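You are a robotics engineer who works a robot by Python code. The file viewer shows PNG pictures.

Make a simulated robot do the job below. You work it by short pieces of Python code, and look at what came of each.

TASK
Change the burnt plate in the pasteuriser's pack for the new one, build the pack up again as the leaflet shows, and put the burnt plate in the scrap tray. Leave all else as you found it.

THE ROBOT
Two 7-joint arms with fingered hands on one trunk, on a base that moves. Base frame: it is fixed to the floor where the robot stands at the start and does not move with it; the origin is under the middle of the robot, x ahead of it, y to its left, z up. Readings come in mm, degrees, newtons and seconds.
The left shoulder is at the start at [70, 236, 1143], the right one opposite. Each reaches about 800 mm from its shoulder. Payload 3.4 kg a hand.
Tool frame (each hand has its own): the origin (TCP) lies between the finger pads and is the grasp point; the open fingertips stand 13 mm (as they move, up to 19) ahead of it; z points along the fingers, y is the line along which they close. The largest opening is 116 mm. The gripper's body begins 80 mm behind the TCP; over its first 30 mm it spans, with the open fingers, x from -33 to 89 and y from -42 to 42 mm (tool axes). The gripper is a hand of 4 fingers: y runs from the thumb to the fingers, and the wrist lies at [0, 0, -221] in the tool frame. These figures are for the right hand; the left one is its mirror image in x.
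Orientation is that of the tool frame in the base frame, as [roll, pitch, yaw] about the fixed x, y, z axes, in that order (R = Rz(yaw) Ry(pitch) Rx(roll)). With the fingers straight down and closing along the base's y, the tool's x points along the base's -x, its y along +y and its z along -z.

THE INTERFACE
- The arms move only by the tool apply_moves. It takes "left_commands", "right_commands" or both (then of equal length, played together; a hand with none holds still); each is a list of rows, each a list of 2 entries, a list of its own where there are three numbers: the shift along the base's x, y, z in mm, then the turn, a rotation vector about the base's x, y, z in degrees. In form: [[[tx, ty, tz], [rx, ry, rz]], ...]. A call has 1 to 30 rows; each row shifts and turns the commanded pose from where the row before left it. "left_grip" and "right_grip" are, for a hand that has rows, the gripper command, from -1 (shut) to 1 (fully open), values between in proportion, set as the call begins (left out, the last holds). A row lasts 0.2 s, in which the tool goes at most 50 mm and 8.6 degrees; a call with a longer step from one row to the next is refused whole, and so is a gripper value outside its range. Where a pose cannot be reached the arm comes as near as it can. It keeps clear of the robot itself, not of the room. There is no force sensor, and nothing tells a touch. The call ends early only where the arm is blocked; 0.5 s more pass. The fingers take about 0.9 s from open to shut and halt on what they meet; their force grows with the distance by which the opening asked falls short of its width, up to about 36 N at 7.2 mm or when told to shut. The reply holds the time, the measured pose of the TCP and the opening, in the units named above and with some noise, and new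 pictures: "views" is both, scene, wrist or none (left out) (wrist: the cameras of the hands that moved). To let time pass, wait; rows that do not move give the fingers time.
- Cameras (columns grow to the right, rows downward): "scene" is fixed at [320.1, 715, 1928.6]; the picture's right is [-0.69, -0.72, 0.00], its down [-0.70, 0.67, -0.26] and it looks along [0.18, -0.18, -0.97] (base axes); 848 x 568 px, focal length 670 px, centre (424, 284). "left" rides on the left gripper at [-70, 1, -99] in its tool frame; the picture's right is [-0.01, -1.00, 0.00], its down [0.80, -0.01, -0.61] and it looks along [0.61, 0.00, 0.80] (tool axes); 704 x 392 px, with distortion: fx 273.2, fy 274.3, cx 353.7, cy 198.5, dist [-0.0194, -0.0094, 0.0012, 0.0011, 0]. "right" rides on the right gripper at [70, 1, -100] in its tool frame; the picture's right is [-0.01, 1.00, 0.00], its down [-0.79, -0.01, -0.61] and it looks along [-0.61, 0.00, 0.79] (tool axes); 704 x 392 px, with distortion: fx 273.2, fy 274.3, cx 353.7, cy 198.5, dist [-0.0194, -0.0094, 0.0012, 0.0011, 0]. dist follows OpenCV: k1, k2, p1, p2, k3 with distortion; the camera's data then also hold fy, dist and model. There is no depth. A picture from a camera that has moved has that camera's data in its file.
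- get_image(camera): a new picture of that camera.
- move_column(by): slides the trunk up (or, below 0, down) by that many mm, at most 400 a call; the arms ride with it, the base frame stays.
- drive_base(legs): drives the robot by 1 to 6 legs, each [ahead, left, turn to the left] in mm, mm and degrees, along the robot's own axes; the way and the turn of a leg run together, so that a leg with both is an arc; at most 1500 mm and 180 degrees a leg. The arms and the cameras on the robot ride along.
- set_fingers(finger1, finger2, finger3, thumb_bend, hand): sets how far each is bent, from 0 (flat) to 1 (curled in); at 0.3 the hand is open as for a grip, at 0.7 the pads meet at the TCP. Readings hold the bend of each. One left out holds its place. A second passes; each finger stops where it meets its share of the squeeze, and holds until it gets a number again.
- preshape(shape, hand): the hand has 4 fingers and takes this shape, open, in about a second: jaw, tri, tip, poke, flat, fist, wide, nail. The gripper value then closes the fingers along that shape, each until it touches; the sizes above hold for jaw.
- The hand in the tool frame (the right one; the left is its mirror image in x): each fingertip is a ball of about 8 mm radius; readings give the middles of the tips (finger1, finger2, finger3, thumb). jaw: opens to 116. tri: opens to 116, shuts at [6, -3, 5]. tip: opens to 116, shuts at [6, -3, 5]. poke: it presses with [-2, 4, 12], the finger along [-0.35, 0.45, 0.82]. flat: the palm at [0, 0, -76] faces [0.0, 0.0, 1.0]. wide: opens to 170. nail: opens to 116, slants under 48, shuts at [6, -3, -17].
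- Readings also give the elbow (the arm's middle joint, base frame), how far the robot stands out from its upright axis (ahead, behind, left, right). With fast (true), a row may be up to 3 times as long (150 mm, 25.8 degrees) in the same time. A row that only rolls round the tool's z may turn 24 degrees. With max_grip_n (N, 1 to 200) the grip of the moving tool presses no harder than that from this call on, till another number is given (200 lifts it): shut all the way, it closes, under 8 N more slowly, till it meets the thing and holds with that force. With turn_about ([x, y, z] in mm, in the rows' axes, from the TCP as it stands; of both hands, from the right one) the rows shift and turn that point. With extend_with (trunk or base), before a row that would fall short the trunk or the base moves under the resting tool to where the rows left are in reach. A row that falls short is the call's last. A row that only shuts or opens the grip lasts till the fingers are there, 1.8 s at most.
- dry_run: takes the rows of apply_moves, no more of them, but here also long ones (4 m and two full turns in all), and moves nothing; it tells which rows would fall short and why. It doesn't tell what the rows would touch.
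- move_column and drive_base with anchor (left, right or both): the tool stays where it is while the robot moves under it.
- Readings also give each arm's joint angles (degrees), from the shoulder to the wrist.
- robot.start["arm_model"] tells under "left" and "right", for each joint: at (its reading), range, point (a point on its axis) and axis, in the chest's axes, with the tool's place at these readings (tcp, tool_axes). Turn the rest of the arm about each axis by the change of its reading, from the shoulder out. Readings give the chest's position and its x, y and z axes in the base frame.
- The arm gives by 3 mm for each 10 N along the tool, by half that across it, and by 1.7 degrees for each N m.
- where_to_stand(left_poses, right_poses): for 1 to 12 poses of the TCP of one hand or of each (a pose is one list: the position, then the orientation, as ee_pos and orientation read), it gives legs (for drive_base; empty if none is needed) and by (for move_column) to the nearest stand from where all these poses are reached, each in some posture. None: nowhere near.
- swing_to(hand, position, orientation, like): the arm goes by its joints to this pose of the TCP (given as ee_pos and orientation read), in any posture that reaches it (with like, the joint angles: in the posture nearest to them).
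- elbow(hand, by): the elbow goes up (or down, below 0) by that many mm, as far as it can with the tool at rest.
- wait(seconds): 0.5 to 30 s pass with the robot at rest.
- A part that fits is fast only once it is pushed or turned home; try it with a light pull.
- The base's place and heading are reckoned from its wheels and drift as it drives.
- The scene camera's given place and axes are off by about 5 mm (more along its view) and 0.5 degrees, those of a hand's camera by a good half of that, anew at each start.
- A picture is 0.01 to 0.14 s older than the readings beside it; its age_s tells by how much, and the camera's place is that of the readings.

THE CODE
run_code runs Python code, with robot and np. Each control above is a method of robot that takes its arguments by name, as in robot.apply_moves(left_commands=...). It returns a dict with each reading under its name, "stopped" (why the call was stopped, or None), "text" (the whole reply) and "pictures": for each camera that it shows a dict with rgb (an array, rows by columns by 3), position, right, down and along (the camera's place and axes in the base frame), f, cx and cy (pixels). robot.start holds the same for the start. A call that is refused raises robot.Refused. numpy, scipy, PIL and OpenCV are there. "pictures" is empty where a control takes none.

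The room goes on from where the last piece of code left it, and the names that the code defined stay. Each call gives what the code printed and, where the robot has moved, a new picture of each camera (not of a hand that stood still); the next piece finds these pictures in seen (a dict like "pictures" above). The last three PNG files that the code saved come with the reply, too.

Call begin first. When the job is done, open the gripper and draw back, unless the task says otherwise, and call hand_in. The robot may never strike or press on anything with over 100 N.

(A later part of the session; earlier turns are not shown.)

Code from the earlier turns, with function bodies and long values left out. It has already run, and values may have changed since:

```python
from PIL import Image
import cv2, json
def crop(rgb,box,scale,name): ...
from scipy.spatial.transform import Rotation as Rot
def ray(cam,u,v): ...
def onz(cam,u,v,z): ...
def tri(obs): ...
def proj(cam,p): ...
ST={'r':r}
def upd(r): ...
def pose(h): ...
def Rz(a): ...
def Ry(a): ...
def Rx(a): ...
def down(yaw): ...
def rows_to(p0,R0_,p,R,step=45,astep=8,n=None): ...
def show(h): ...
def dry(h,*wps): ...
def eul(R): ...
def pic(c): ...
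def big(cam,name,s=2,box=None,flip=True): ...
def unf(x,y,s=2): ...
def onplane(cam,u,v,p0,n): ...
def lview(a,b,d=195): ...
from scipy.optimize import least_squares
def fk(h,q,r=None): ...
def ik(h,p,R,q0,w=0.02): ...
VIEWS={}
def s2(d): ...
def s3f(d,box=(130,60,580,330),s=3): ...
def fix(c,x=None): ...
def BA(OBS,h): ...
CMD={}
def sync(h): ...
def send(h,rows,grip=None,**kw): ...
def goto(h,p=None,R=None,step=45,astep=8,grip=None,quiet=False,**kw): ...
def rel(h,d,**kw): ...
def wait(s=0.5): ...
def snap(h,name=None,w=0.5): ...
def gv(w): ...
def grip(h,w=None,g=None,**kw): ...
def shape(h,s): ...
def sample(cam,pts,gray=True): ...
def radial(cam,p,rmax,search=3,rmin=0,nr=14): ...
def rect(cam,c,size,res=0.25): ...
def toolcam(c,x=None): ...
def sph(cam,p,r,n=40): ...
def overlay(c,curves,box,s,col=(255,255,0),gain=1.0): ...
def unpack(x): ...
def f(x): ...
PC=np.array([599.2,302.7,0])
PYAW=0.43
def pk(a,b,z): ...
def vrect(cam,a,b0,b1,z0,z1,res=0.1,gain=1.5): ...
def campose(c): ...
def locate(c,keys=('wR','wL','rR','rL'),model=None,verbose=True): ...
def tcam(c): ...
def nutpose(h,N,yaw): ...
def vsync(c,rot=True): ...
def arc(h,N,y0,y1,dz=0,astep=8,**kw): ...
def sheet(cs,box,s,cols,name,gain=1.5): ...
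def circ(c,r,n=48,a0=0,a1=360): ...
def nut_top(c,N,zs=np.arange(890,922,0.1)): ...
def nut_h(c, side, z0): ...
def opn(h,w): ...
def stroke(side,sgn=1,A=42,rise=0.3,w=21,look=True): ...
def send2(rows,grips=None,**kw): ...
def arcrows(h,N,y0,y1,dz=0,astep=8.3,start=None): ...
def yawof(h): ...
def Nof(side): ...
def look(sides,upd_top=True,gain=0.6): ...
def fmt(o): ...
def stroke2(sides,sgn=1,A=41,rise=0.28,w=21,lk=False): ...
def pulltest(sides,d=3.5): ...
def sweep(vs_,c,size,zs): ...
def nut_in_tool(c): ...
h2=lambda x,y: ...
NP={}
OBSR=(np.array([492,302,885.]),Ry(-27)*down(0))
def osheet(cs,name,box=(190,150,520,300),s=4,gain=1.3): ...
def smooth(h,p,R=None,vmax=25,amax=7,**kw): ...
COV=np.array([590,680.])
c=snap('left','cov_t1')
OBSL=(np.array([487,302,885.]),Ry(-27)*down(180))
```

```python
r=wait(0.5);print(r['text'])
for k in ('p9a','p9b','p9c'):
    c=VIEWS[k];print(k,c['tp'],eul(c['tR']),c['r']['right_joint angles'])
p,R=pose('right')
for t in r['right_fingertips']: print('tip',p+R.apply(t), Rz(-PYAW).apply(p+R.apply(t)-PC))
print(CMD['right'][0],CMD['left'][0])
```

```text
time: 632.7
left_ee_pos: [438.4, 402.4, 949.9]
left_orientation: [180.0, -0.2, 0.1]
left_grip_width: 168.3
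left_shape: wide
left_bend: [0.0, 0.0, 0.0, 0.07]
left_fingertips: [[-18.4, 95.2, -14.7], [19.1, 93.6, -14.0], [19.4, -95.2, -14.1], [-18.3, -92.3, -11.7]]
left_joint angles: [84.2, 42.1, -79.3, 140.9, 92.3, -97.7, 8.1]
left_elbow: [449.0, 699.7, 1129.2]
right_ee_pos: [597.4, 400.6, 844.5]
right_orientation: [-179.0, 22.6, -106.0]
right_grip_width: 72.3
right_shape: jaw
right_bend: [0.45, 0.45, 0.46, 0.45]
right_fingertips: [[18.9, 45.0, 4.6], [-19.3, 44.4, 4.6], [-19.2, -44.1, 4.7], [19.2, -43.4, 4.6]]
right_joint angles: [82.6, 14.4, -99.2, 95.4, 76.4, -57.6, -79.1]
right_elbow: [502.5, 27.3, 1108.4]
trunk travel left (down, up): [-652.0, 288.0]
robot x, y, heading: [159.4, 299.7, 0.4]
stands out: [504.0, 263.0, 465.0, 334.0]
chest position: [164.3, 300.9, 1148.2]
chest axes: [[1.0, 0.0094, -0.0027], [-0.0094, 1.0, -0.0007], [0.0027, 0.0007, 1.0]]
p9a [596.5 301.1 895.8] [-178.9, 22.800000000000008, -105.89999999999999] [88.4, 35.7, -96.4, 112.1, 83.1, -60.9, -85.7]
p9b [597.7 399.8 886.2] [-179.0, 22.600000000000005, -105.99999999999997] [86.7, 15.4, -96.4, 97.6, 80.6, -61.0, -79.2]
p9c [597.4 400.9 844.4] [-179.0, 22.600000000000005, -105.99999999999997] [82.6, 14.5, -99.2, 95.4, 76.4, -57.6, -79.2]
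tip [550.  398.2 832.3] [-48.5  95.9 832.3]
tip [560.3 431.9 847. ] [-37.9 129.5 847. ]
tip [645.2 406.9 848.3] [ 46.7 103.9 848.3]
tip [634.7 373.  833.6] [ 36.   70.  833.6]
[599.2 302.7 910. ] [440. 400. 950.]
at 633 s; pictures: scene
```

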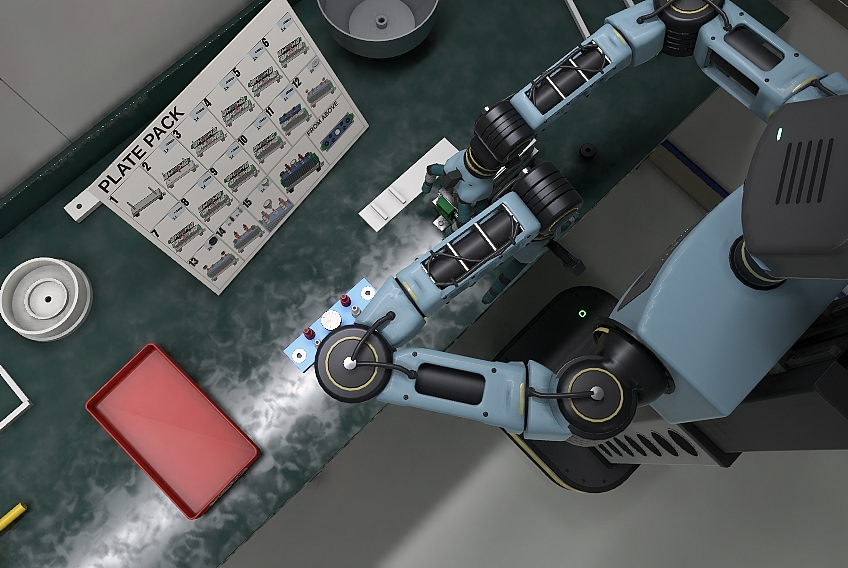

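```python
class Dev(Exception): pass
def check(h,r,tol=7,atol=3):
    p,R=pose(h);e=np.linalg.norm(p-CMD[h][0]);a=np.linalg.norm((R*CMD[h][1].inv()).as_rotvec(degrees=True))
    extra=[l for l in r['text'].split('\n') if not l.startswith(('time','left_','right_','trunk travel','robot x','stands out','chest '))]
    if extra: print('NOTE',extra)
    if e>tol or a>atol or r['stopped']:
        msg='%s off by %.1f mm %.1f deg; at %s cmd %s stopped %s J %s'%(h,e,a,p,CMD[h][0],r['stopped'],r[h+'_joint angles']);sync(h);raise Dev(msg)
def send(h,rows,grip=None,tol=7,**kw):
    r=None
    for i in range(0,len(rows),30):
        a={h+'_commands':rows[i:i+30]}
        if grip is not None: a[h+'_grip']=float(grip)
        r=upd(robot.apply_moves(**a,**kw))
        p,R=CMD[h]
        for d,w in rows[i:i+30]:
            p=p+np.array(d);R=Rot.from_rotvec(w,degrees=True)*R
        CMD[h]=(p,R);check(h,r,tol)
    return r
_send2=send2
def send2(rows,grips=None,**kw):
    r=_send2(rows,grips,**kw)
    for h in rows: check(h,r)
    return r
sync('right')
rel('right',[2,0,20],step=8)
rel('right',[0,0,95],step=20)
goto('right',pk(0,0,970),down(90+PYAW))
```

```text
NOTE ["right joints allow a turn about the tool's z of: [280.0, -90.0]"]
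right pos [599.5, 399.5, 864.6] ori [-179.0, 22.6, -106.0] w 72.3 J [86.1, 14.7, -99.2, 96.2, 79.9, -58.1, -79.3] t 633.8 stopped None
NOTE ["right joints allow a turn about the tool's z of: [250.0, -90.0]"]
right pos [599.1, 400.8, 960.8] ori [-179.0, 22.6, -106.0] w 72.3 J [93.6, 15.7, -90.3, 98.1, 88.6, -68.0, -80.1] t 635.4 stopped None
NOTE ["right joints allow a turn about the tool's z of: [300.0, -60.0]"]
right pos [598.9, 302.9, 970.6] ori [-180.0, -0.1, -89.4] w 72.3 J [98.9, 17.6, -92.2, 94.1, 98.4, -90.0, -103.6] t 637.3 stopped None
at 637 s; pictures: scene, right
```

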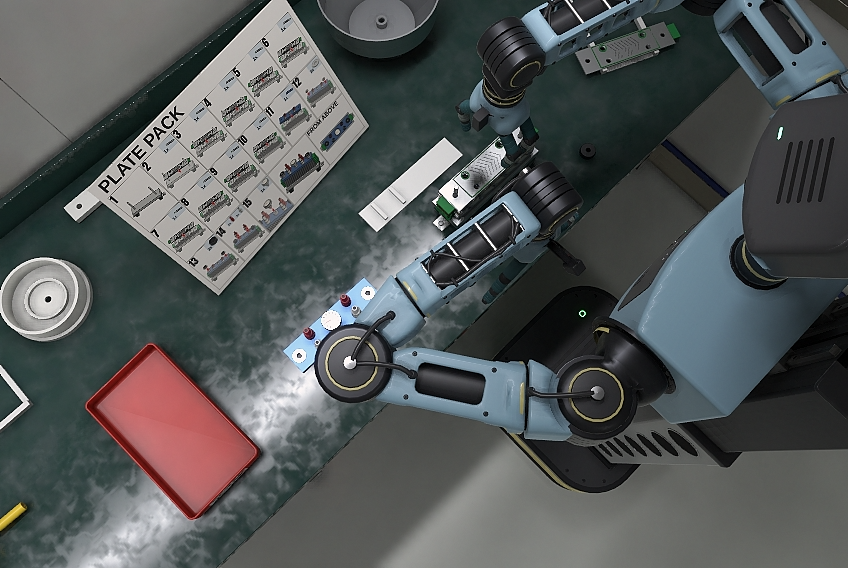

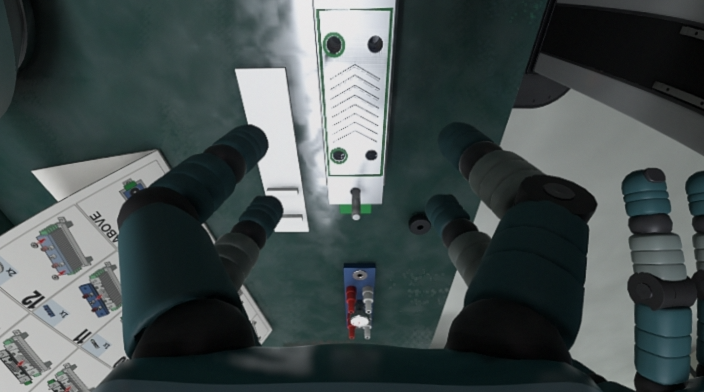

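```python
def check(h,r,tol=7,atol=3):
    p,R=pose(h);e=np.linalg.norm(p-CMD[h][0]);a=np.linalg.norm((R*CMD[h][1].inv()).as_rotvec(degrees=True))
    extra=[l for l in r['text'].split('\n') if not l.startswith(('time','left_','right_','trunk travel','robot x','stands out','chest ')) and 'joints allow' not in l]
    if extra: print('NOTE',extra)
    if e>tol or a>atol or r['stopped']:
        msg='%s off by %.1f mm %.1f deg; at %s cmd %s stopped %s J %s'%(h,e,a,p,CMD[h][0],r['stopped'],r[h+'_joint angles']);sync(h);raise Dev(msg)
VIEWS['close1']=VIEWS['p9a'];VIEWS['close2']=VIEWS['p9c']
goto('right',pk(0,-90,940),down(90+PYAW),quiet=True);snap('right','p9a')
goto('right',pk(0,-40,920),quiet=True);snap('right','p9b')
goto('right',pk(0,0,910),step=15);snap('right','p9c')
goto('left',*OBSL);snap('left','p9o')
big(VIEWS['p9c'],'a.png',3,(150,0,560,345),flip=False)
def prect(cam,z,size=(70,230),res=0.15,c=(0,0),yaw=None,org=None,gain=1.0,grid=True):
    # picture: right = -b (robot's right), up = +a
    ga=np.arange(size[0]/2,-size[0]/2,-res)+c[0];gb=np.arange(size[1]/2,-size[1]/2,-res)+c[1]
    A,B=np.meshgrid(ga,gb,indexing='ij');pts=(PC if org is None else np.r_[org[:2],0])+np.stack([A,B,np.full_like(A,z)],-1)@Rz(PYAW if yaw is None else yaw).as_matrix().T
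    im=(255*(np.clip(sample(cam,pts),0,255)/255)**(1/gain)).astype(np.uint8).copy()
    if grid:
        for b in range(-150,151,10):
            x=int(round((gb[0]-b)/res));cv2.line(im,(x,0),(x,12),(255,255,0),1);cv2.putText(im,str(b),(x-12,24),0,0.38,(255,255,0))
        for a in range(-150,151,10):
            y=int(round((ga[0]-a)/res));cv2.line(im,(0,y),(12,y),(255,255,0),1);cv2.putText(im,str(a),(14,y+4),0,0.38,(255,255,0))
    return im
Image.fromarray(np.vstack([prect(fix(VIEWS[k]),861.2) for k in ('p9a','p9b','p9c')])).save('b.png')
osheet([VIEWS['p9o']],'c.png')
```

```text
right pos [599.1, 302.8, 911.1] ori [179.9, -0.1, -89.4] w 72.3 J [91.3, 17.6, -94.1, 94.9, 90.9, -86.2, -102.7] t 642.1 stopped None
left pos [484.0, 305.1, 886.7] ori [180.0, -27.0, 0.2] w 168.3 J [82.9, 15.5, -99.7, 132.5, 52.9, -98.8, 26.6] t 644.6 stopped None
at 645 s; pictures: scene, right, left, a.png, b.png, c.png
```

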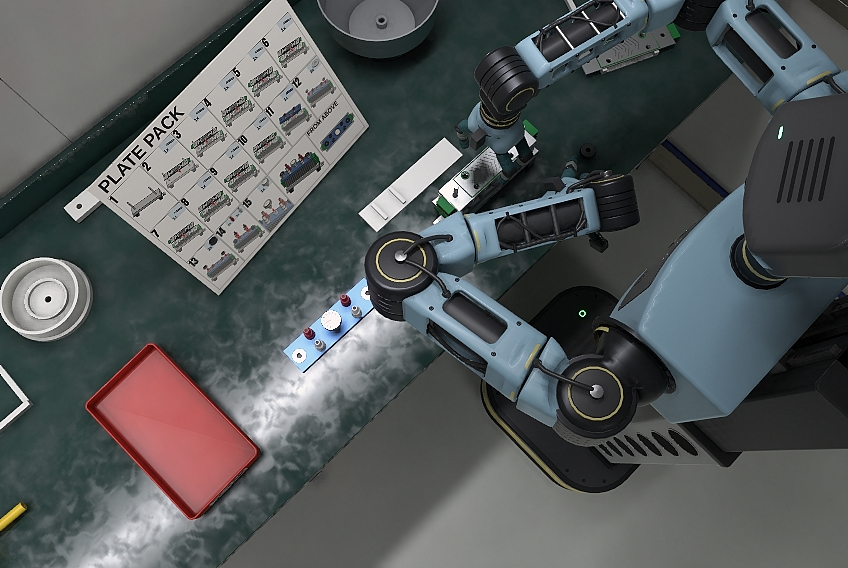

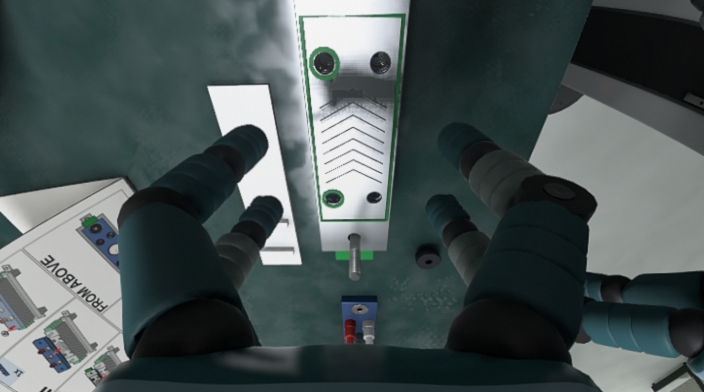

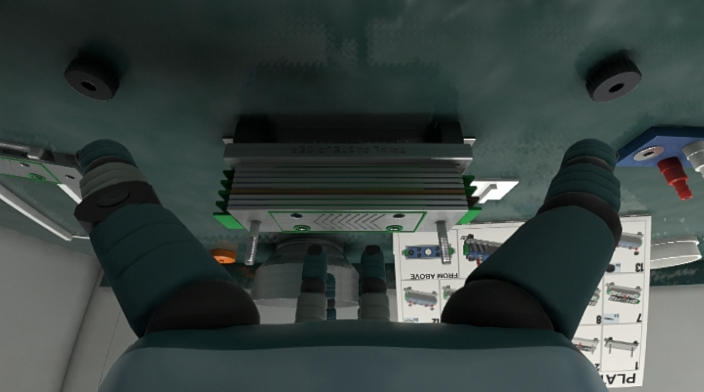

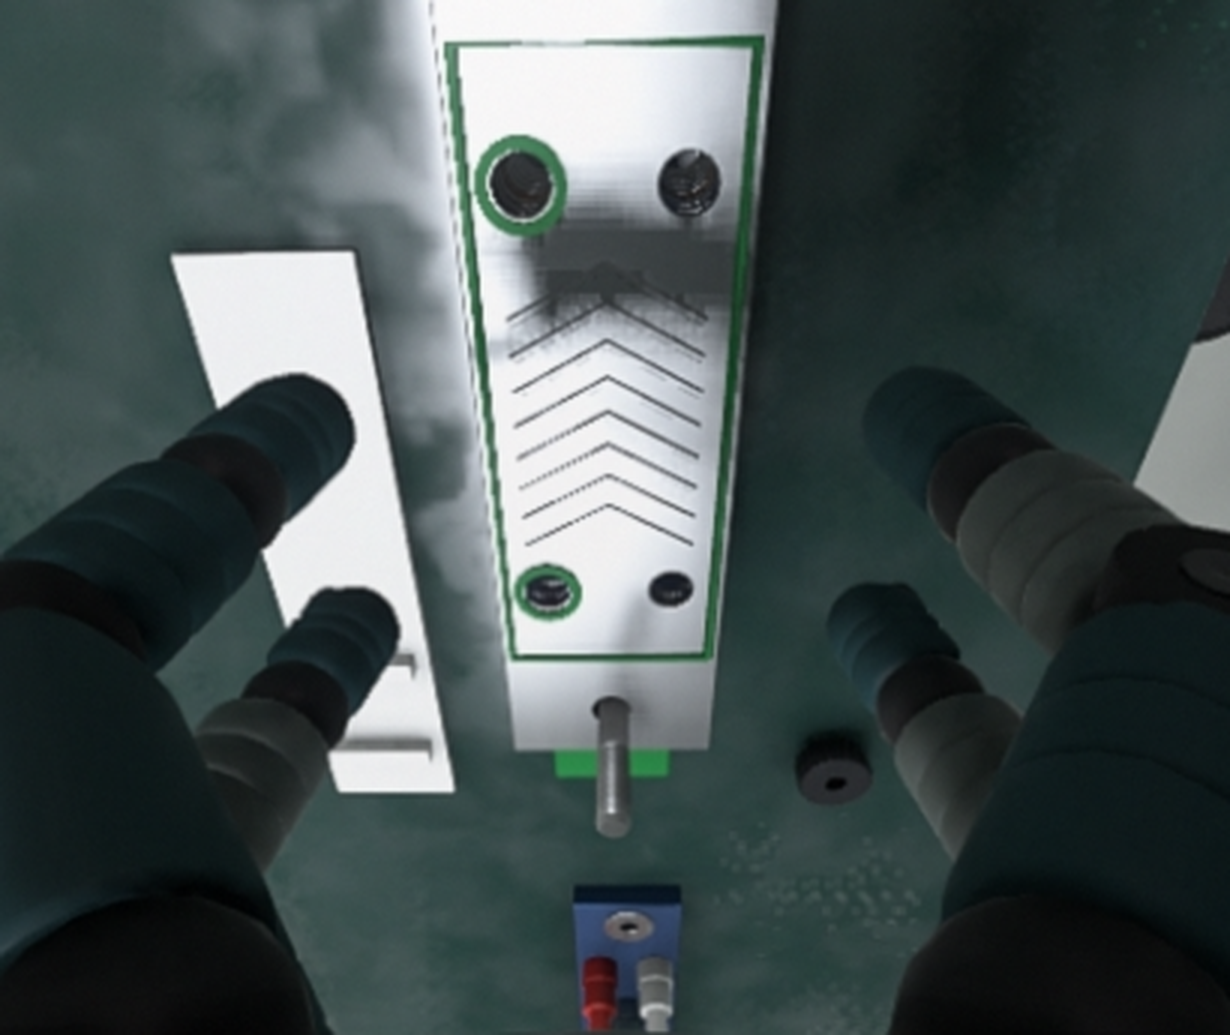

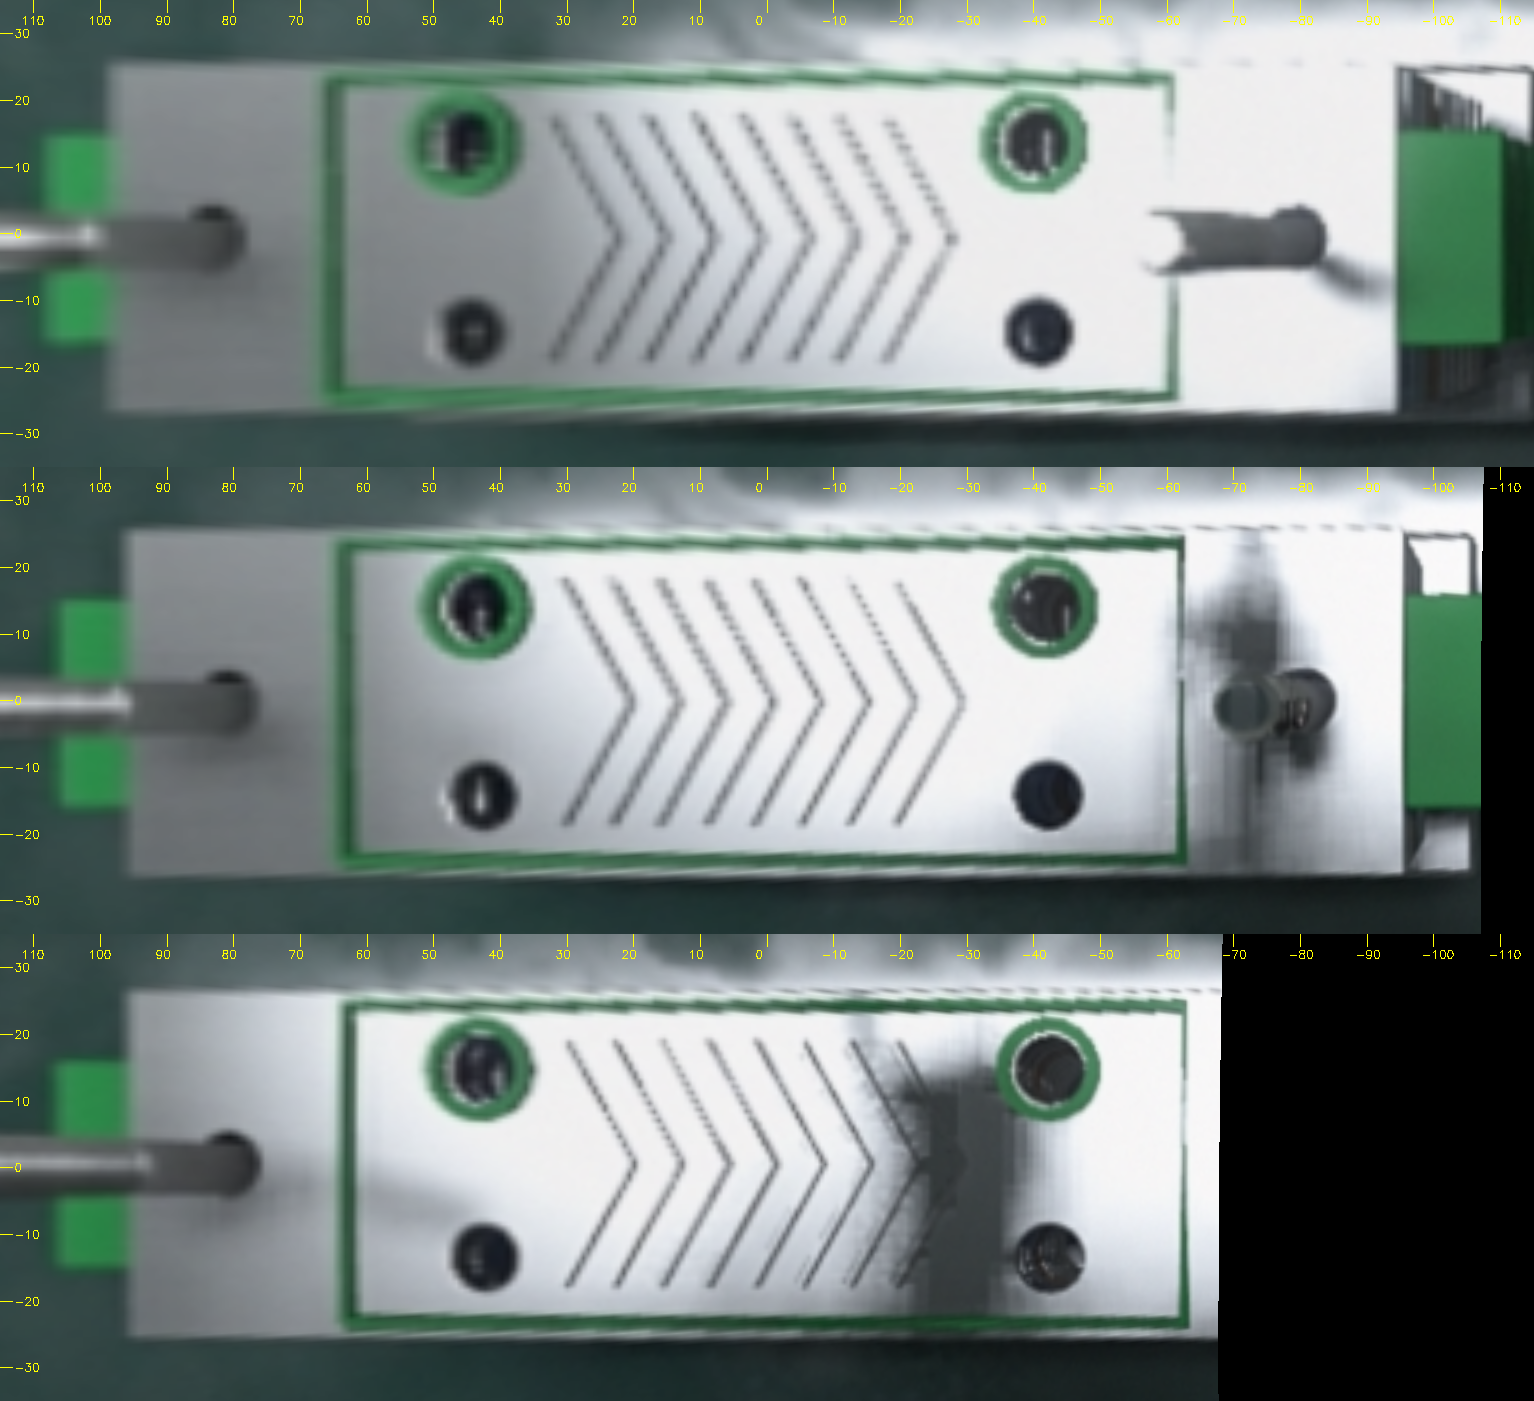

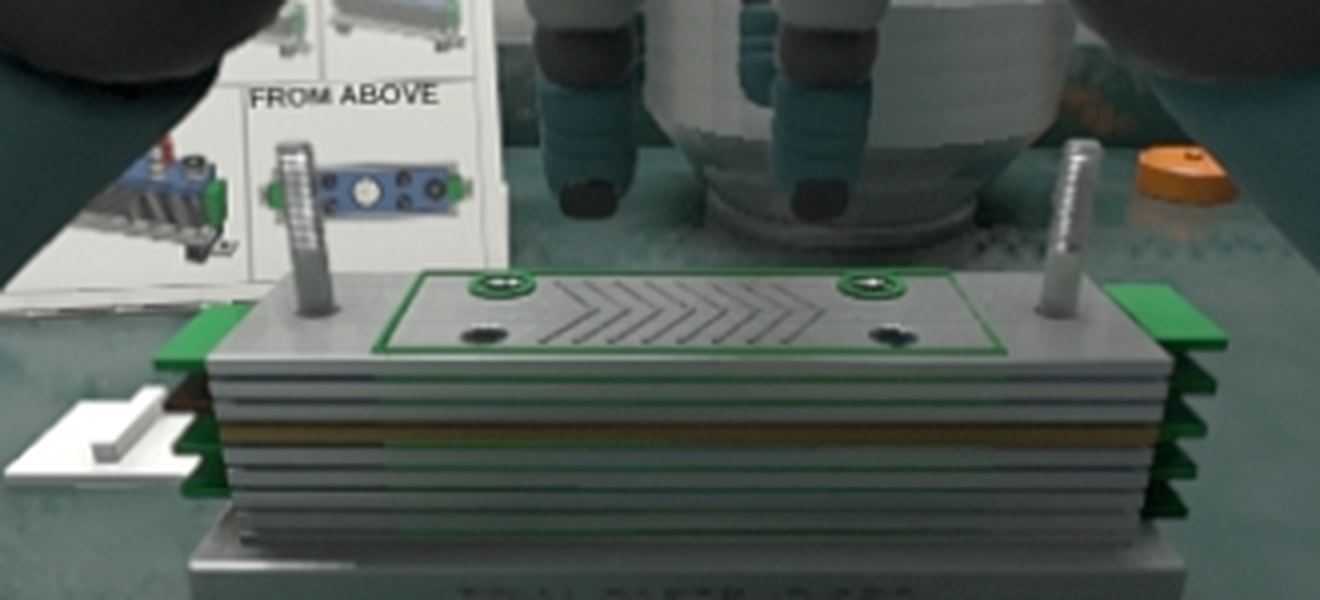

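```python
def seg(p0,p1,n,typ,nrm=None):
    p0,p1=np.array(p0,float),np.array(p1,float);t=(p1-p0)/np.linalg.norm(p1-p0)
    nv=np.array([-t[1],t[0],0]) if nrm is None else np.array(nrm,float)
    return [(p0+(p1-p0)*s,nv,typ) for s in np.linspace(0,1,n)]
def cir(c,r,n,typ):
    return [(np.array(c,float)+r*np.array([np.cos(t),np.sin(t),0]),np.array([np.cos(t),np.sin(t),0]),typ) for t in np.linspace(0,2*np.pi,n,endpoint=False)]
t30=np.tan(np.radians(30));PM=[]
for k in range(8):
    for s in (1,-1):
        f_=lambda a:(s*a,24.5-7*k+(a-9.1)*t30,0.05)
        PM+=seg(f_(2.5),f_(16.5),5,'dark')
for b in (42,-42):
    PM+=cir((14,b,0.7),6.55,20,'green')+cir((-14,b,0),5,16,'up')
for s in (1,-1): PM+=seg((24*s,-58,0.6),(24*s,58,0.6),20,'green')
PM+=seg((-23,95,0),(23,95,0),10,'dn',(0,1,0))
def mk(M): return np.array([m[0] for m in M]),np.array([m[1] for m in M]),np.array([m[2] for m in M])
PM=mk(PM)
def detect(cam,P_,N_,T_,rng):
    s=np.arange(-rng-1.5,rng+1.501,0.1);pts=P_[:,None]+N_[:,None]*s[None,:,None]
    v=sample(cam,pts);L=np.log(v.mean(-1)+10);G=(v[...,1]-0.5*(v[...,0]+v[...,2]))/(v.mean(-1)+30)
    from scipy.ndimage import gaussian_filter1d as g1
    R_=np.zeros_like(L)
    R_[T_=='dark']=g1(L,4,axis=1,order=2)[T_=='dark']*16*4
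    R_[T_=='green']=-g1(G,7,axis=1,order=2)[T_=='green']*49*3
    lin=v.mean(-1);d=g1(lin,4,axis=1,order=1)/(lin.mean(1,keepdims=True)+15)*10
    R_[T_=='up']=d[T_=='up'];R_[T_=='dn']=-d[T_=='dn'];R_[T_=='any']=np.abs(d[T_=='any'])
    m=np.abs(s)<=rng;R2=R_[:,m];i=R2.argmax(1);off=s[m][i];st=R2.max(1)
    uv=proj(cam,P_);ok=(st>0.08)&(i>0)&(i<m.sum()-1)&(uv[:,0]>3)&(uv[:,0]<700)&(uv[:,1]>3)&(uv[:,1]<(342 if cam['h']=='right' else 318))
    q=P_+N_*off[:,None];t=np.cross(N_,[0,0,1.]) 
    u0=proj(cam,q);u1=proj(cam,q+t*0.3);tt=u1-u0;tt/=np.linalg.norm(tt,axis=1,keepdims=True)+1e-9
    return u0,np.stack([-tt[:,1],tt[:,0]],1),ok,np.minimum(st/0.25,1)
def fitobj(cams,M,p0,R0_,sig=(5,5,2,1,1,3),rngs=(2.8,1.5,0.9),verbose=False):
    if not isinstance(cams,list): cams=[cams]
    x=np.zeros(6);P_,N_,T_=M;sig=np.array(sig,float)
    T=lambda x:(np.array(p0)+x[:3],R0_*Rot.from_rotvec(x[3:],degrees=True))
    for rng in rngs:
        p,R=T(x);D=[detect(c,R.apply(P_)+p,R.apply(N_),T_,rng) for c in cams]
        def f(x):
            p,R=T(x);W=R.apply(P_)+p
            return np.concatenate([(((proj(c,W)-u)*n).sum(1)*w)[ok]/0.4 for c,(u,n,ok,w) in zip(cams,D)]+[x/sig])
        s=least_squares(f,x,loss='cauchy');x=s.x
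    res=s.fun[:-6];q=(len(res),round(float(np.median(np.abs(res))*0.4),2),round(float((np.abs(res)<1.5).mean()),2))
    return (*T(x),q)
def inpack(p,R):
    return np.r_[Rz(-PYAW).apply(p-PC),(Rz(-PYAW)*R).as_euler('xyz',degrees=True)]
def pr(v): return np.round(v,2).tolist()
for k in ('p9a','p9b','p9c','p9o','close1'):
    p,R,q=fitobj(fix(VIEWS[k]),PM,pk(0.3,1,861.2),Rz(PYAW));print(k,pr(inpack(p,R)),q)
p,R,q=fitobj(fix(VIEWS['p9c']),PM,pk(0.3,1,861.2),Rz(PYAW));c=fix(VIEWS['p9c'])
def drawfit(c,M,p,R,box,s=4,gain=1.0):
    im=overlay(c,[],box,s,gain=gain)
    for u in proj(c,R.apply(M[0])+p): cv2.circle(im,tuple(int(round(t*16)) for t in ((u-box[:2]+.5)*s-.5)),24,(255,0,255),-1,cv2.LINE_AA,4)
    return im
Image.fromarray(drawfit(c,PM,p,R,(280,0,430,290),5)).save('a.png')
for k in ('np1','np2','np3'):
    p,R,q=fitobj(fix(VIEWS[k]),PM,(NP['hT']+NP['hO'])/2,Rz(-22.5));print(k,pr(p),pr(eul(R)),q)
```

```text
p9a [-0.61, 2.04, 861.03, 0.98, -0.15, 0.02] (193, 0.15, 1.0)
p9b [-0.12, 0.5, 860.77, 0.78, -0.45, 0.1] (197, 0.18, 0.97)
p9c [0.58, 0.01, 860.81, 1.09, -0.74, -0.05] (193, 0.26, 0.87)
p9o [-4.67, 1.68, 863.42, -0.49, -0.87, -1.18] (38, 0.13, 1.0)
close1 [1.86, 1.36, 862.29, 0.48, 0.73, 0.16] (194, 0.28, 0.87)
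np1 [609.7, -90.51, 793.79] [0.59, 1.17, -22.18] (160, 0.21, 0.96)
np2 [607.87, -89.08, 793.35] [0.61, -1.59, -22.75] (201, 0.13, 1.0)
np3 [608.16, -91.2, 791.57] [-2.03, -0.39, -22.54] (170, 0.16, 0.94)
at 645 s; pictures: a.png
```

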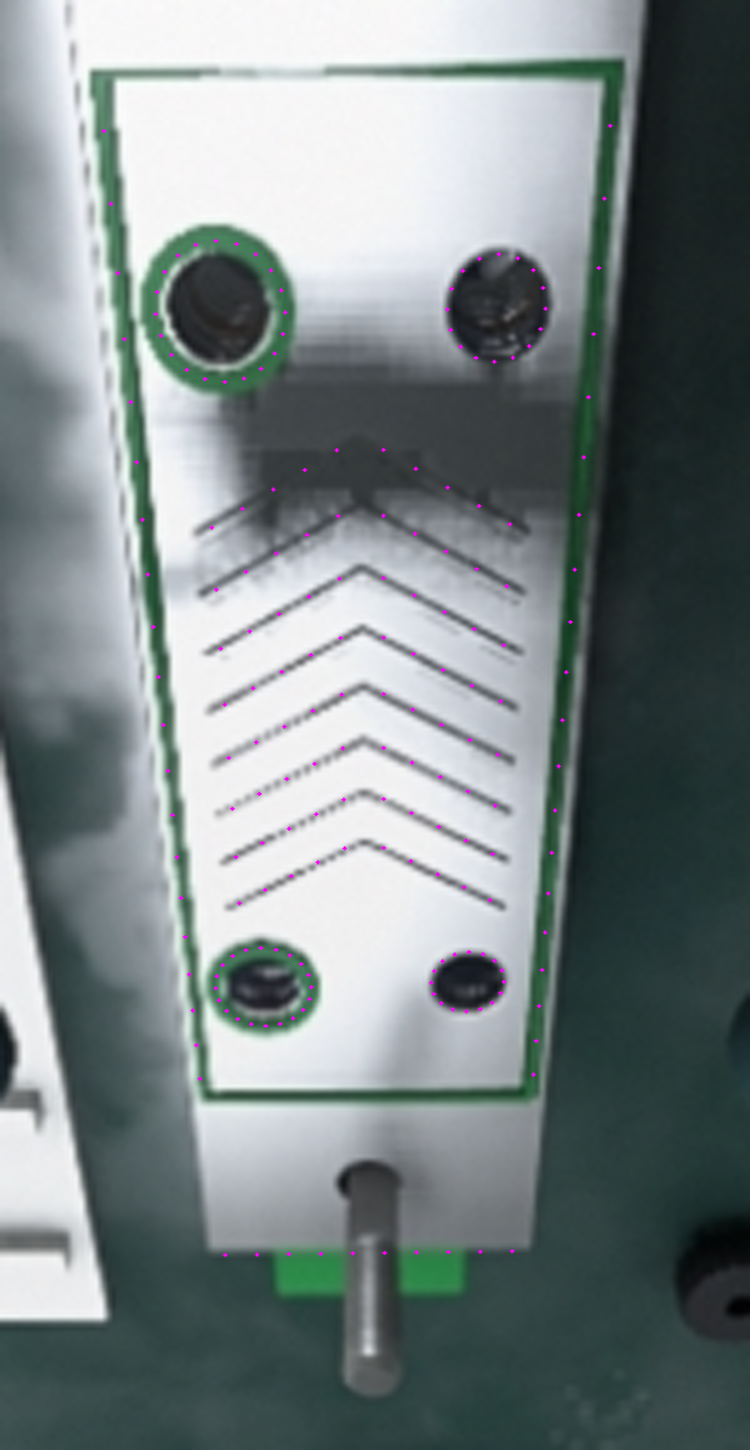

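```python
def platemodel(t):
    b0,pitch,sl,zc,zr,rr,ga,gz,rp,end=t;M=[]
    for k in range(8):
        for s in (1,-1):
            f_=lambda a:(s*a,b0+pitch*(3.5-k)+(a-9.1)*sl,zc)
            M+=seg(f_(2.5),f_(16.5),5,'dark')
    for b in (42,-42): M+=cir((14,b,zr),rr,20,'green')+cir((-14,b,0),rp,16,'up')
    for s in (1,-1): M+=seg((ga*s,-58,gz),(ga*s,58,gz),20,'green')
    M+=seg((-23,end,0),(23,end,0),10,'dn',(0,1,0))
    return mk(M)
t0_=np.array([0,7,t30,0.05,0.7,6.55,24,0.6,5,95.])
vv=['p9a','p9b','p9c','close1','np1','np2','np3'];cams=[fix(VIEWS[k]) for k in vv]
base=[(pk(0.3,1,861.2),Rz(PYAW))]*4+[((NP['hT']+NP['hO'])/2-[0,0,0.7],Rz(-22.5))]*3
xs=np.zeros((7,6));t=t0_.copy()
for rng in (2.8,1.5,0.9,0.9):
    M=platemodel(t);D=[]
    for c,(p,R),x in zip(cams,base,xs):
        R=R*Rot.from_rotvec(x[3:],degrees=True);D.append(detect(c,R.apply(M[0])+p+x[:3],R.apply(M[1]),M[2],rng))
    def f(z):
        M=platemodel(z[:10]);X=z[10:].reshape(-1,6);res=[]
        for c,(p,R),x,(u,n,ok,w) in zip(cams,base,X,D):
            W=(R*Rot.from_rotvec(x[3:],degrees=True)).apply(M[0])+p+x[:3];res.append((((proj(c,W)-u)*n).sum(1)*w)[ok]/0.4)
        return np.concatenate(res+[(X/[5,5,1.5,0.1,0.1,3]).ravel(),(z[:10]-t0_)/[1,.2,.05,.5,.5,.5,.5,.5,.5,1]])
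    s=least_squares(f,np.r_[t,xs.ravel()],loss='soft_l1');t=s.x[:10];xs=s.x[10:].reshape(-1,6)
print(np.round(t,3).tolist(),np.median(np.abs(s.fun))*0.4)
for k,x in zip(vv,xs):print(k,pr(x))
PM=platemodel(t)
for k in ('p9a','p9b','p9c','close1'):
    p,R,q=fitobj(fix(VIEWS[k]),PM,pk(0.3,1,861.2),Rz(PYAW));print(k,pr(inpack(p,R)),q)
for k in ('np1','np2','np3'):
    p,R,q=fitobj(fix(VIEWS[k]),PM,(NP['hT']+NP['hO'])/2,Rz(-22.5));print(k,pr(p),pr(eul(R)),q)
```

```text
[0.073, 7.041, 0.55, 0.136, 1.094, 6.561, 23.558, 0.353, 5.037, 95.169] 0.12064842887829755
p9a [-0.92, -1.06, 2.13, 0.06, 0.01, 0.01]
p9b [-0.46, -1.52, 1.06, -0.01, -0.03, 0.11]
p9c [0.24, -1.66, 1.11, 0.01, -0.01, 0.0]
close1 [1.19, -0.71, 2.11, -0.09, 0.26, -0.09]
np1 [0.59, -0.61, 0.17, 0.06, 0.01, 0.08]
np2 [-0.97, 0.38, 0.05, 0.06, -0.03, -0.02]
np3 [-0.41, -0.7, -1.02, -0.06, -0.03, -0.17]
p9a [-0.63, 0.21, 863.03, 0.3, 0.2, 0.03] (193, 0.09, 1.0)
p9b [-0.17, -0.57, 862.34, -0.07, -0.16, 0.1] (198, 0.12, 1.0)
p9c [0.53, -0.68, 862.34, 0.01, -0.14, 0.0] (195, 0.14, 0.98)
close1 [1.46, 0.22, 863.38, -0.16, 0.49, -0.09] (194, 0.08, 0.98)
np1 [609.5, -90.43, 794.07] [0.21, 0.18, -22.36] (158, 0.08, 0.97)
np2 [607.9, -89.36, 793.98] [0.15, -0.27, -22.54] (200, 0.12, 1.0)
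np3 [608.4, -90.57, 792.79] [-0.44, -0.72, -22.63] (168, 0.15, 0.97)
at 645 s; pictures: none, as the robot has not moved
```

```python
def inhand(c,pw,Rw,sig=(4,4,3,1,1,3)):
    # plate pose in the tool frame, from a world guess
    p,R=campose(c);return fitobj(toolcam(c),PM,R.inv().apply(pw-p),R.inv()*Rw,sig=sig)
def hand_desc(pt,Rt):
    ax=Rt.apply([0,1,0]);s=np.sign(ax[0]);nz=Rt.apply([0,0,1])
    return 'in tool %s yaw %.2f pitch %.2f roll %.2f'%(pr(pt),np.degrees(np.arctan2(ax[1]*s,ax[0]*s)),np.degrees(np.arcsin(ax[2]*s)),np.degrees(np.arcsin(nz[1])))
def servo_plate(h,pw,Rw,ztool,iters=3,tol=0.6,xoff=0):
    # bring the plate's top centre to (xoff,0,ztool) in the tool frame, long axis along tool x
    for i in range(iters):
        c=snap(h);pt,Rt,q=inhand(c,pw,Rw,sig=(4,4,3,0.4,0.4,3));p,R=campose(c)
        pw=p+R.apply(pt);Rw=R*Rt
        d=R.apply(pt-[xoff,0,ztool]);ax=Rt.apply([0,1,0]);s=np.sign(ax[0]);dy=-np.degrees(np.arctan2(ax[1]*s,ax[0]*s))
        print(hand_desc(pt,Rt),q,'move',d,round(dy,2),'world',pw)
        if q[0]<110 or q[2]<0.85: raise Dev('poor plate fit')
        if np.abs(d).max()<tol and abs(dy)<0.3: break
        if i<iters-1 or iters==1: goto(h,CMD[h][0]+d,Rz(dy)*CMD[h][1],step=10,quiet=True)
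    return pw,Rw,c
PZ={k:862.4-4.9*(9-k) for k in range(5,10)}
pw,Rw,c=servo_plate('right',pk(0.3,0,PZ[9]),Rz(PYAW),16,iters=1)
pw,Rw,c=servo_plate('right',pw,Rw,4.4,iters=4)
o0=snap('left',w=0)
grip('right',58,max_grip_n=10);grip('right',g=-1,max_grip_n=10);wait(0.5)
c=snap('right');pt,Rt,q=inhand(c,pw,Rw);print(hand_desc(pt,Rt),q,ST['r']['right_fingertips'],ST['r']['right_grip_width'])
o1=snap('left',w=0)
osheet([o0,o1],'a.png',box=(200,160,500,280),s=5)
```

```text
in tool [-1.01, -0.28, 48.93] yaw 0.10 pitch 0.07 roll 0.17 (196, 0.13, 0.99) move [  0.2   1.  -32.9] -0.1 world [600.7 301.9 863.1]
in tool [-0.42, 0.29, 17.08] yaw 0.09 pitch 0.00 roll 0.18 (194, 0.14, 0.99) move [ -0.3   0.4 -12.7] -0.09 world [600.  301.8 863. ]
in tool [-0.3, -0.79, 4.46] yaw 0.11 pitch -0.02 roll 0.18 (197, 0.02, 0.98) move [ 0.8  0.3 -0.1] -0.11 world [598.8 302.7 862.6]
in tool [0.24, 0.39, 3.61] yaw 0.10 pitch -0.05 roll 0.10 (197, 0.02, 0.99) move [-0.4 -0.2  0.8] -0.1 world [599.4 302.3 862.7]
in tool [0.25, -0.02, 4.08] yaw -0.39 pitch -0.05 roll 0.15 (196, 0.15, 0.97) move [ 0.  -0.2  0.3] 0.39 world [600.6 302.8 862.1]
right w 57.2 tips [[18.5, 36.5, 5.4], [-19.3, 35.7, 5.6], [-18.6, -36.0, 4.8], [19.8, -37.3, 4.1]] bend [0.5, 0.5, 0.51, 0.49] pos [597.9, 303.4, 867.1]
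right w 47.3 tips [[18.7, 30.7, 4.7], [-18.6, 32.4, 4.5], [-18.3, -31.2, 5.7], [19.6, -32.7, 4.7]] bend [0.54, 0.54, 0.54, 0.54] pos [597.9, 303.4, 867.2]
in tool [0.28, 0.09, 4.05] yaw -0.28 pitch 0.07 roll 0.15 (196, 0.15, 0.98) [[18.7, 30.7, 4.7], [-18.6, 32.4, 4.5], [-18.3, -31.2, 5.7], [19.0, -31.5, 3.6]] 47.4
at 654 s; pictures: scene, right, a.png
```

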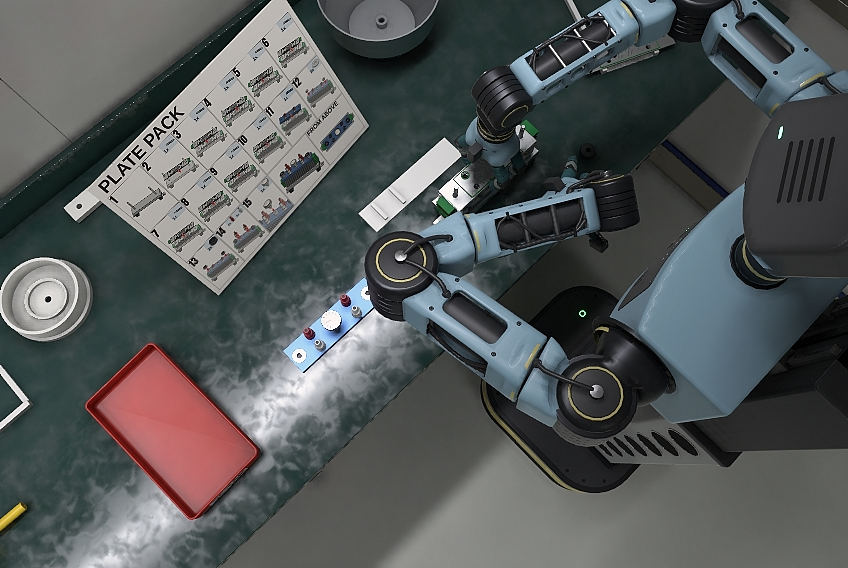

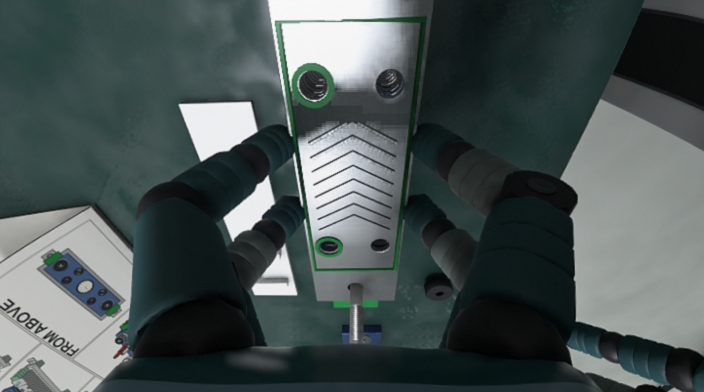

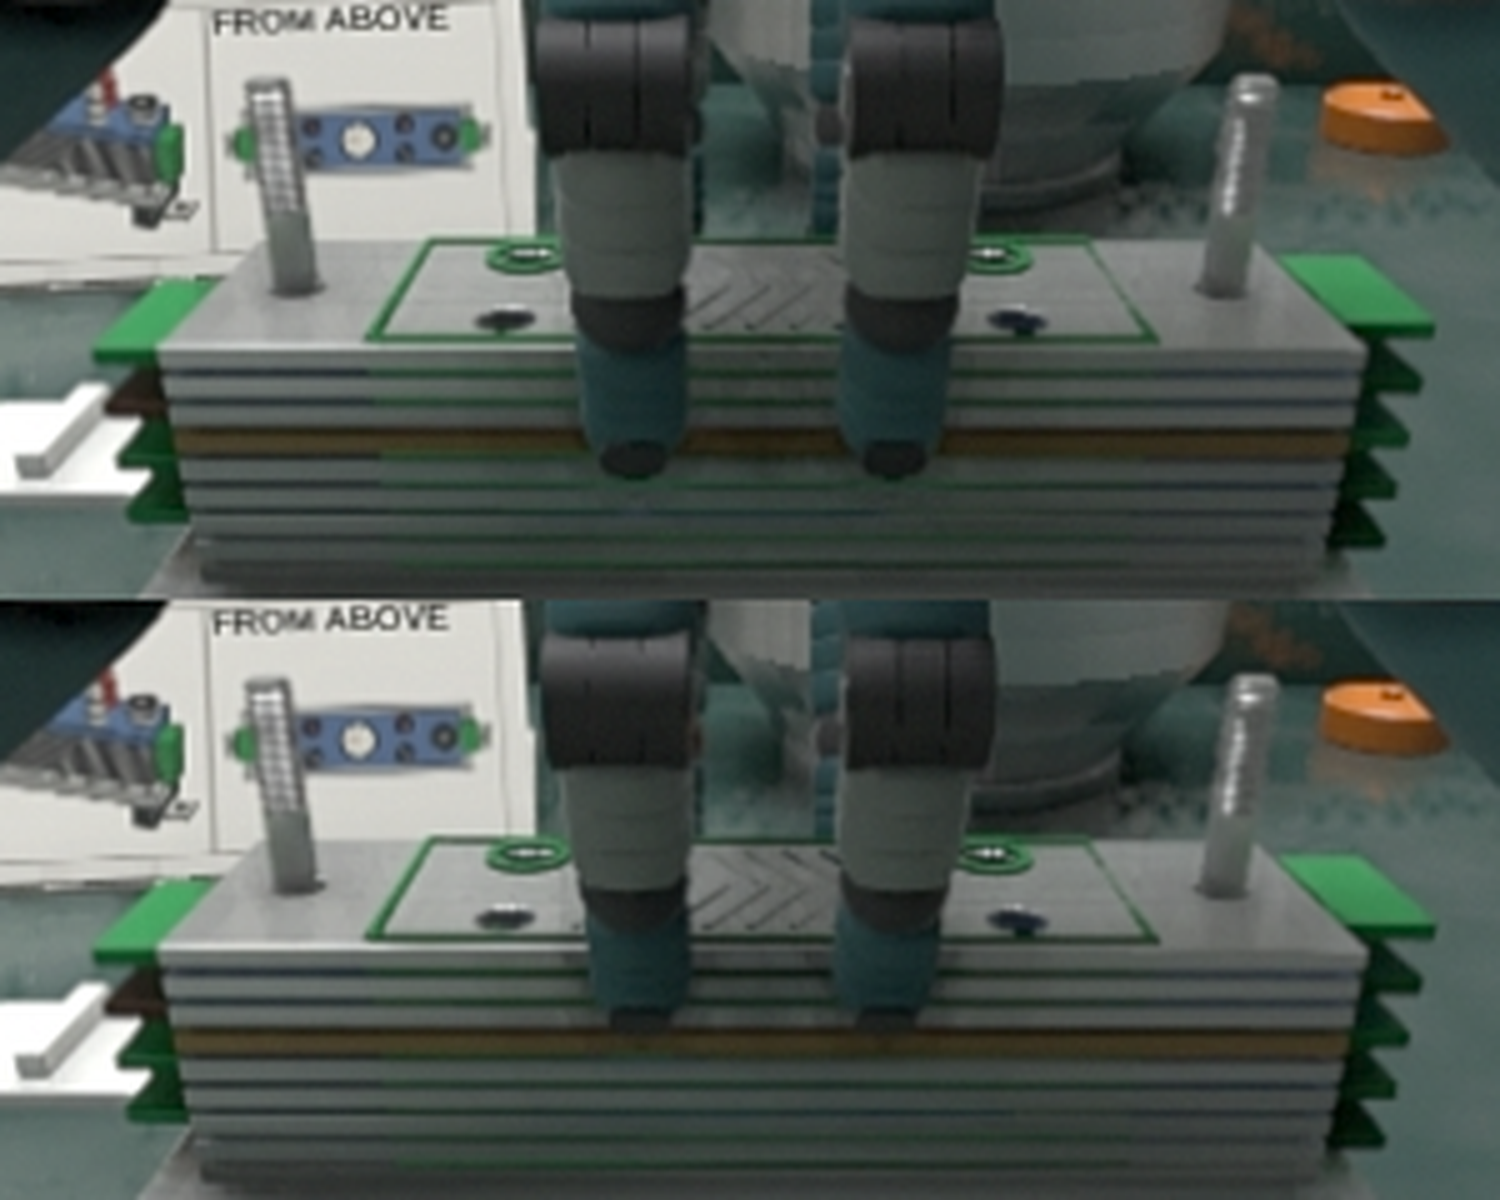

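```python
rel('right',[0,0,6],step=2,quiet=True)
c=snap('right');pt,Rt,q=inhand(c,pw+[0,0,6],Rw);print(hand_desc(pt,Rt),q,ST['r']['right_fingertips'],ST['r']['right_grip_width'],campose(c)[0])
o1=snap('left',w=0)
osheet([o1],'a.png',box=(200,160,500,280),s=5)
```

```text
in tool [0.33, 0.25, 4.0] yaw -0.36 pitch -0.00 roll 0.24 (200, 0.16, 0.97) [[18.7, 30.7, 4.7], [-18.6, 32.4, 4.5], [-19.8, -30.4, 3.9], [19.0, -31.5, 3.6]] 46.7 [599.9 301.5 872.7]
at 656 s; pictures: scene, right, a.png
```

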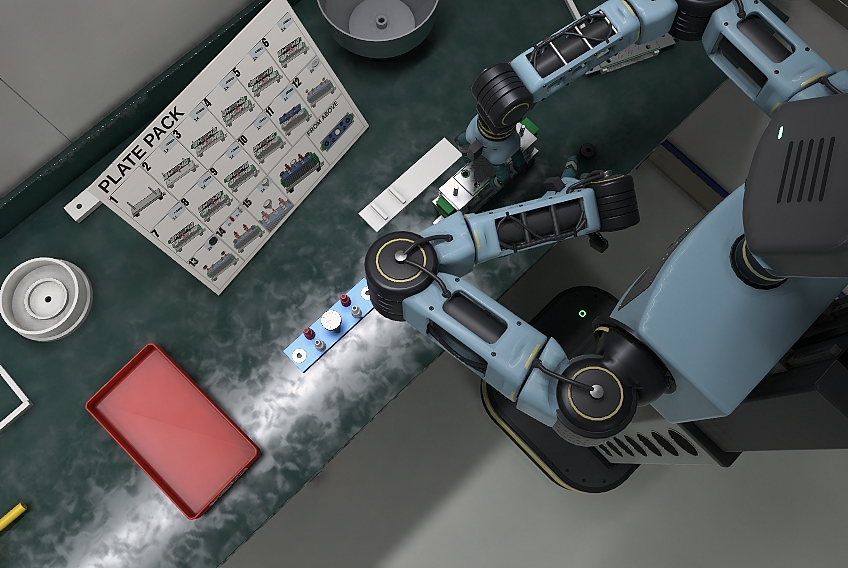

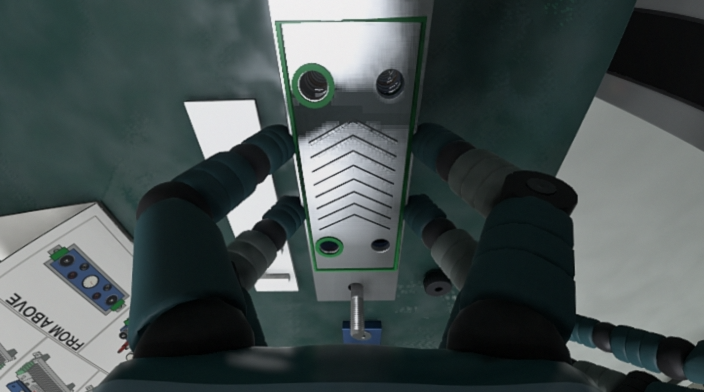

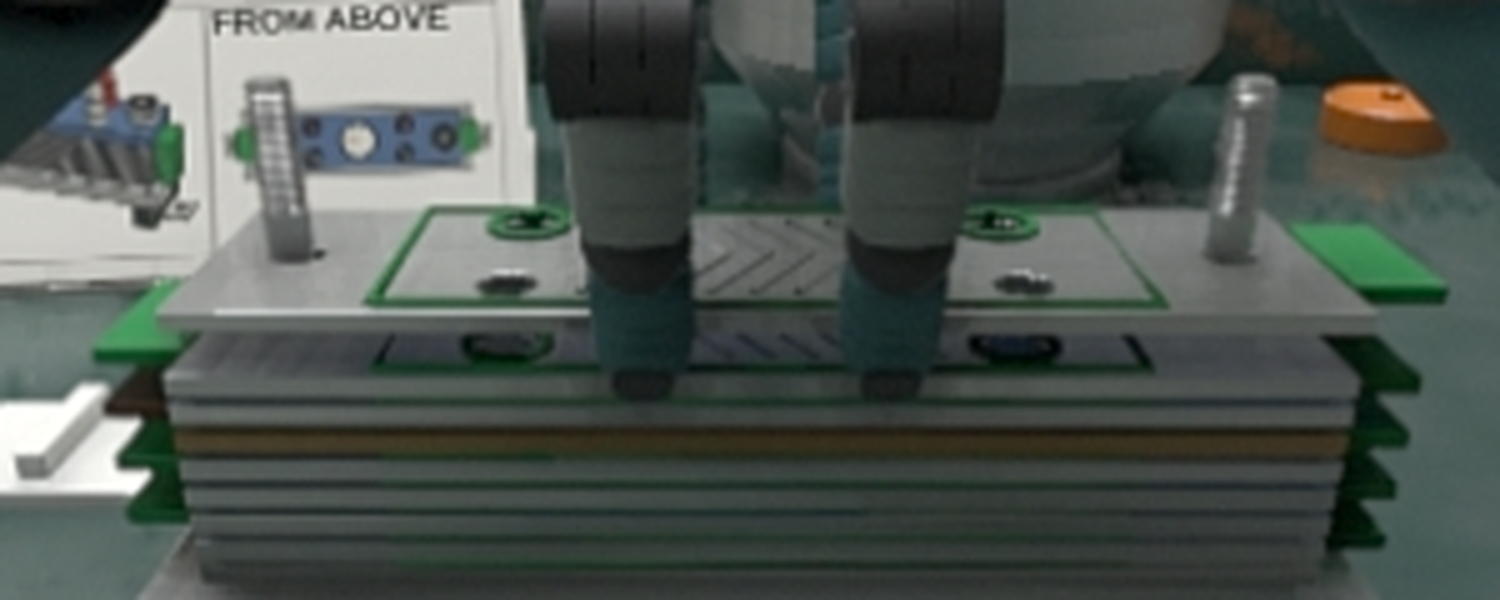

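```python
HOLD={'right':(pt,Rt)}
def held(c,sig=(2,2,2,1.5,1.5,2)):
    pt,Rt,q=fitobj(toolcam(c),PM,*HOLD[c['h']],sig=sig);return pt,Rt,q
REF=[]
for dz in (14,12,5,5,4):
    rel('right',[0,0,dz],step=2.5,quiet=True)
    c=snap('right');pt,Rt,q=held(c);c['held']=(pt,Rt);p,R=campose(c);o=snap('left',w=0)
    print(hand_desc(pt,Rt),q,'pack',pr(inpack(p+R.apply(pt),R*Rt)),'cmd',CMD['right'][0]);REF.append((c,o))
osheet([o for c,o in REF[1:]],'a.png',box=(200,215,500,295),s=5)
sheet([c for c,o in REF],(315,265,395,345),3.8,5,'b.png',1.0)
```

```text
in tool [0.29, 0.26, 4.1] yaw -0.33 pitch 0.05 roll 0.28 (198, 0.16, 0.95) pack [1.08, 1.0, 882.9, 0.05, -0.12, -0.04] cmd [599.5 304.1 885.1]
in tool [0.27, 0.29, 4.12] yaw -0.36 pitch 0.07 roll 0.29 (199, 0.17, 0.95) pack [0.73, 0.14, 896.62, 0.02, -0.12, -0.02] cmd [599.5 304.1 897.1]
in tool [0.27, 0.33, 4.18] yaw -0.37 pitch 0.05 roll 0.38 (198, 0.13, 0.96) pack [0.91, 0.46, 900.71, -0.04, -0.17, -0.08] cmd [599.5 304.1 902.1]
in tool [0.32, 0.24, 4.13] yaw -0.33 pitch 0.09 roll 0.39 (200, 0.16, 0.96) pack [2.35, -0.7, 904.93, 0.06, -0.25, -0.07] cmd [599.5 304.1 907.1]
in tool [0.31, 0.25, 4.15] yaw -0.33 pitch -0.02 roll 0.38 (199, 0.16, 0.96) pack [1.42, -0.05, 908.17, -0.09, -0.2, -0.01] cmd [599.5 304.1 911.1]
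at 664 s; pictures: scene, right, a.png, b.png
```

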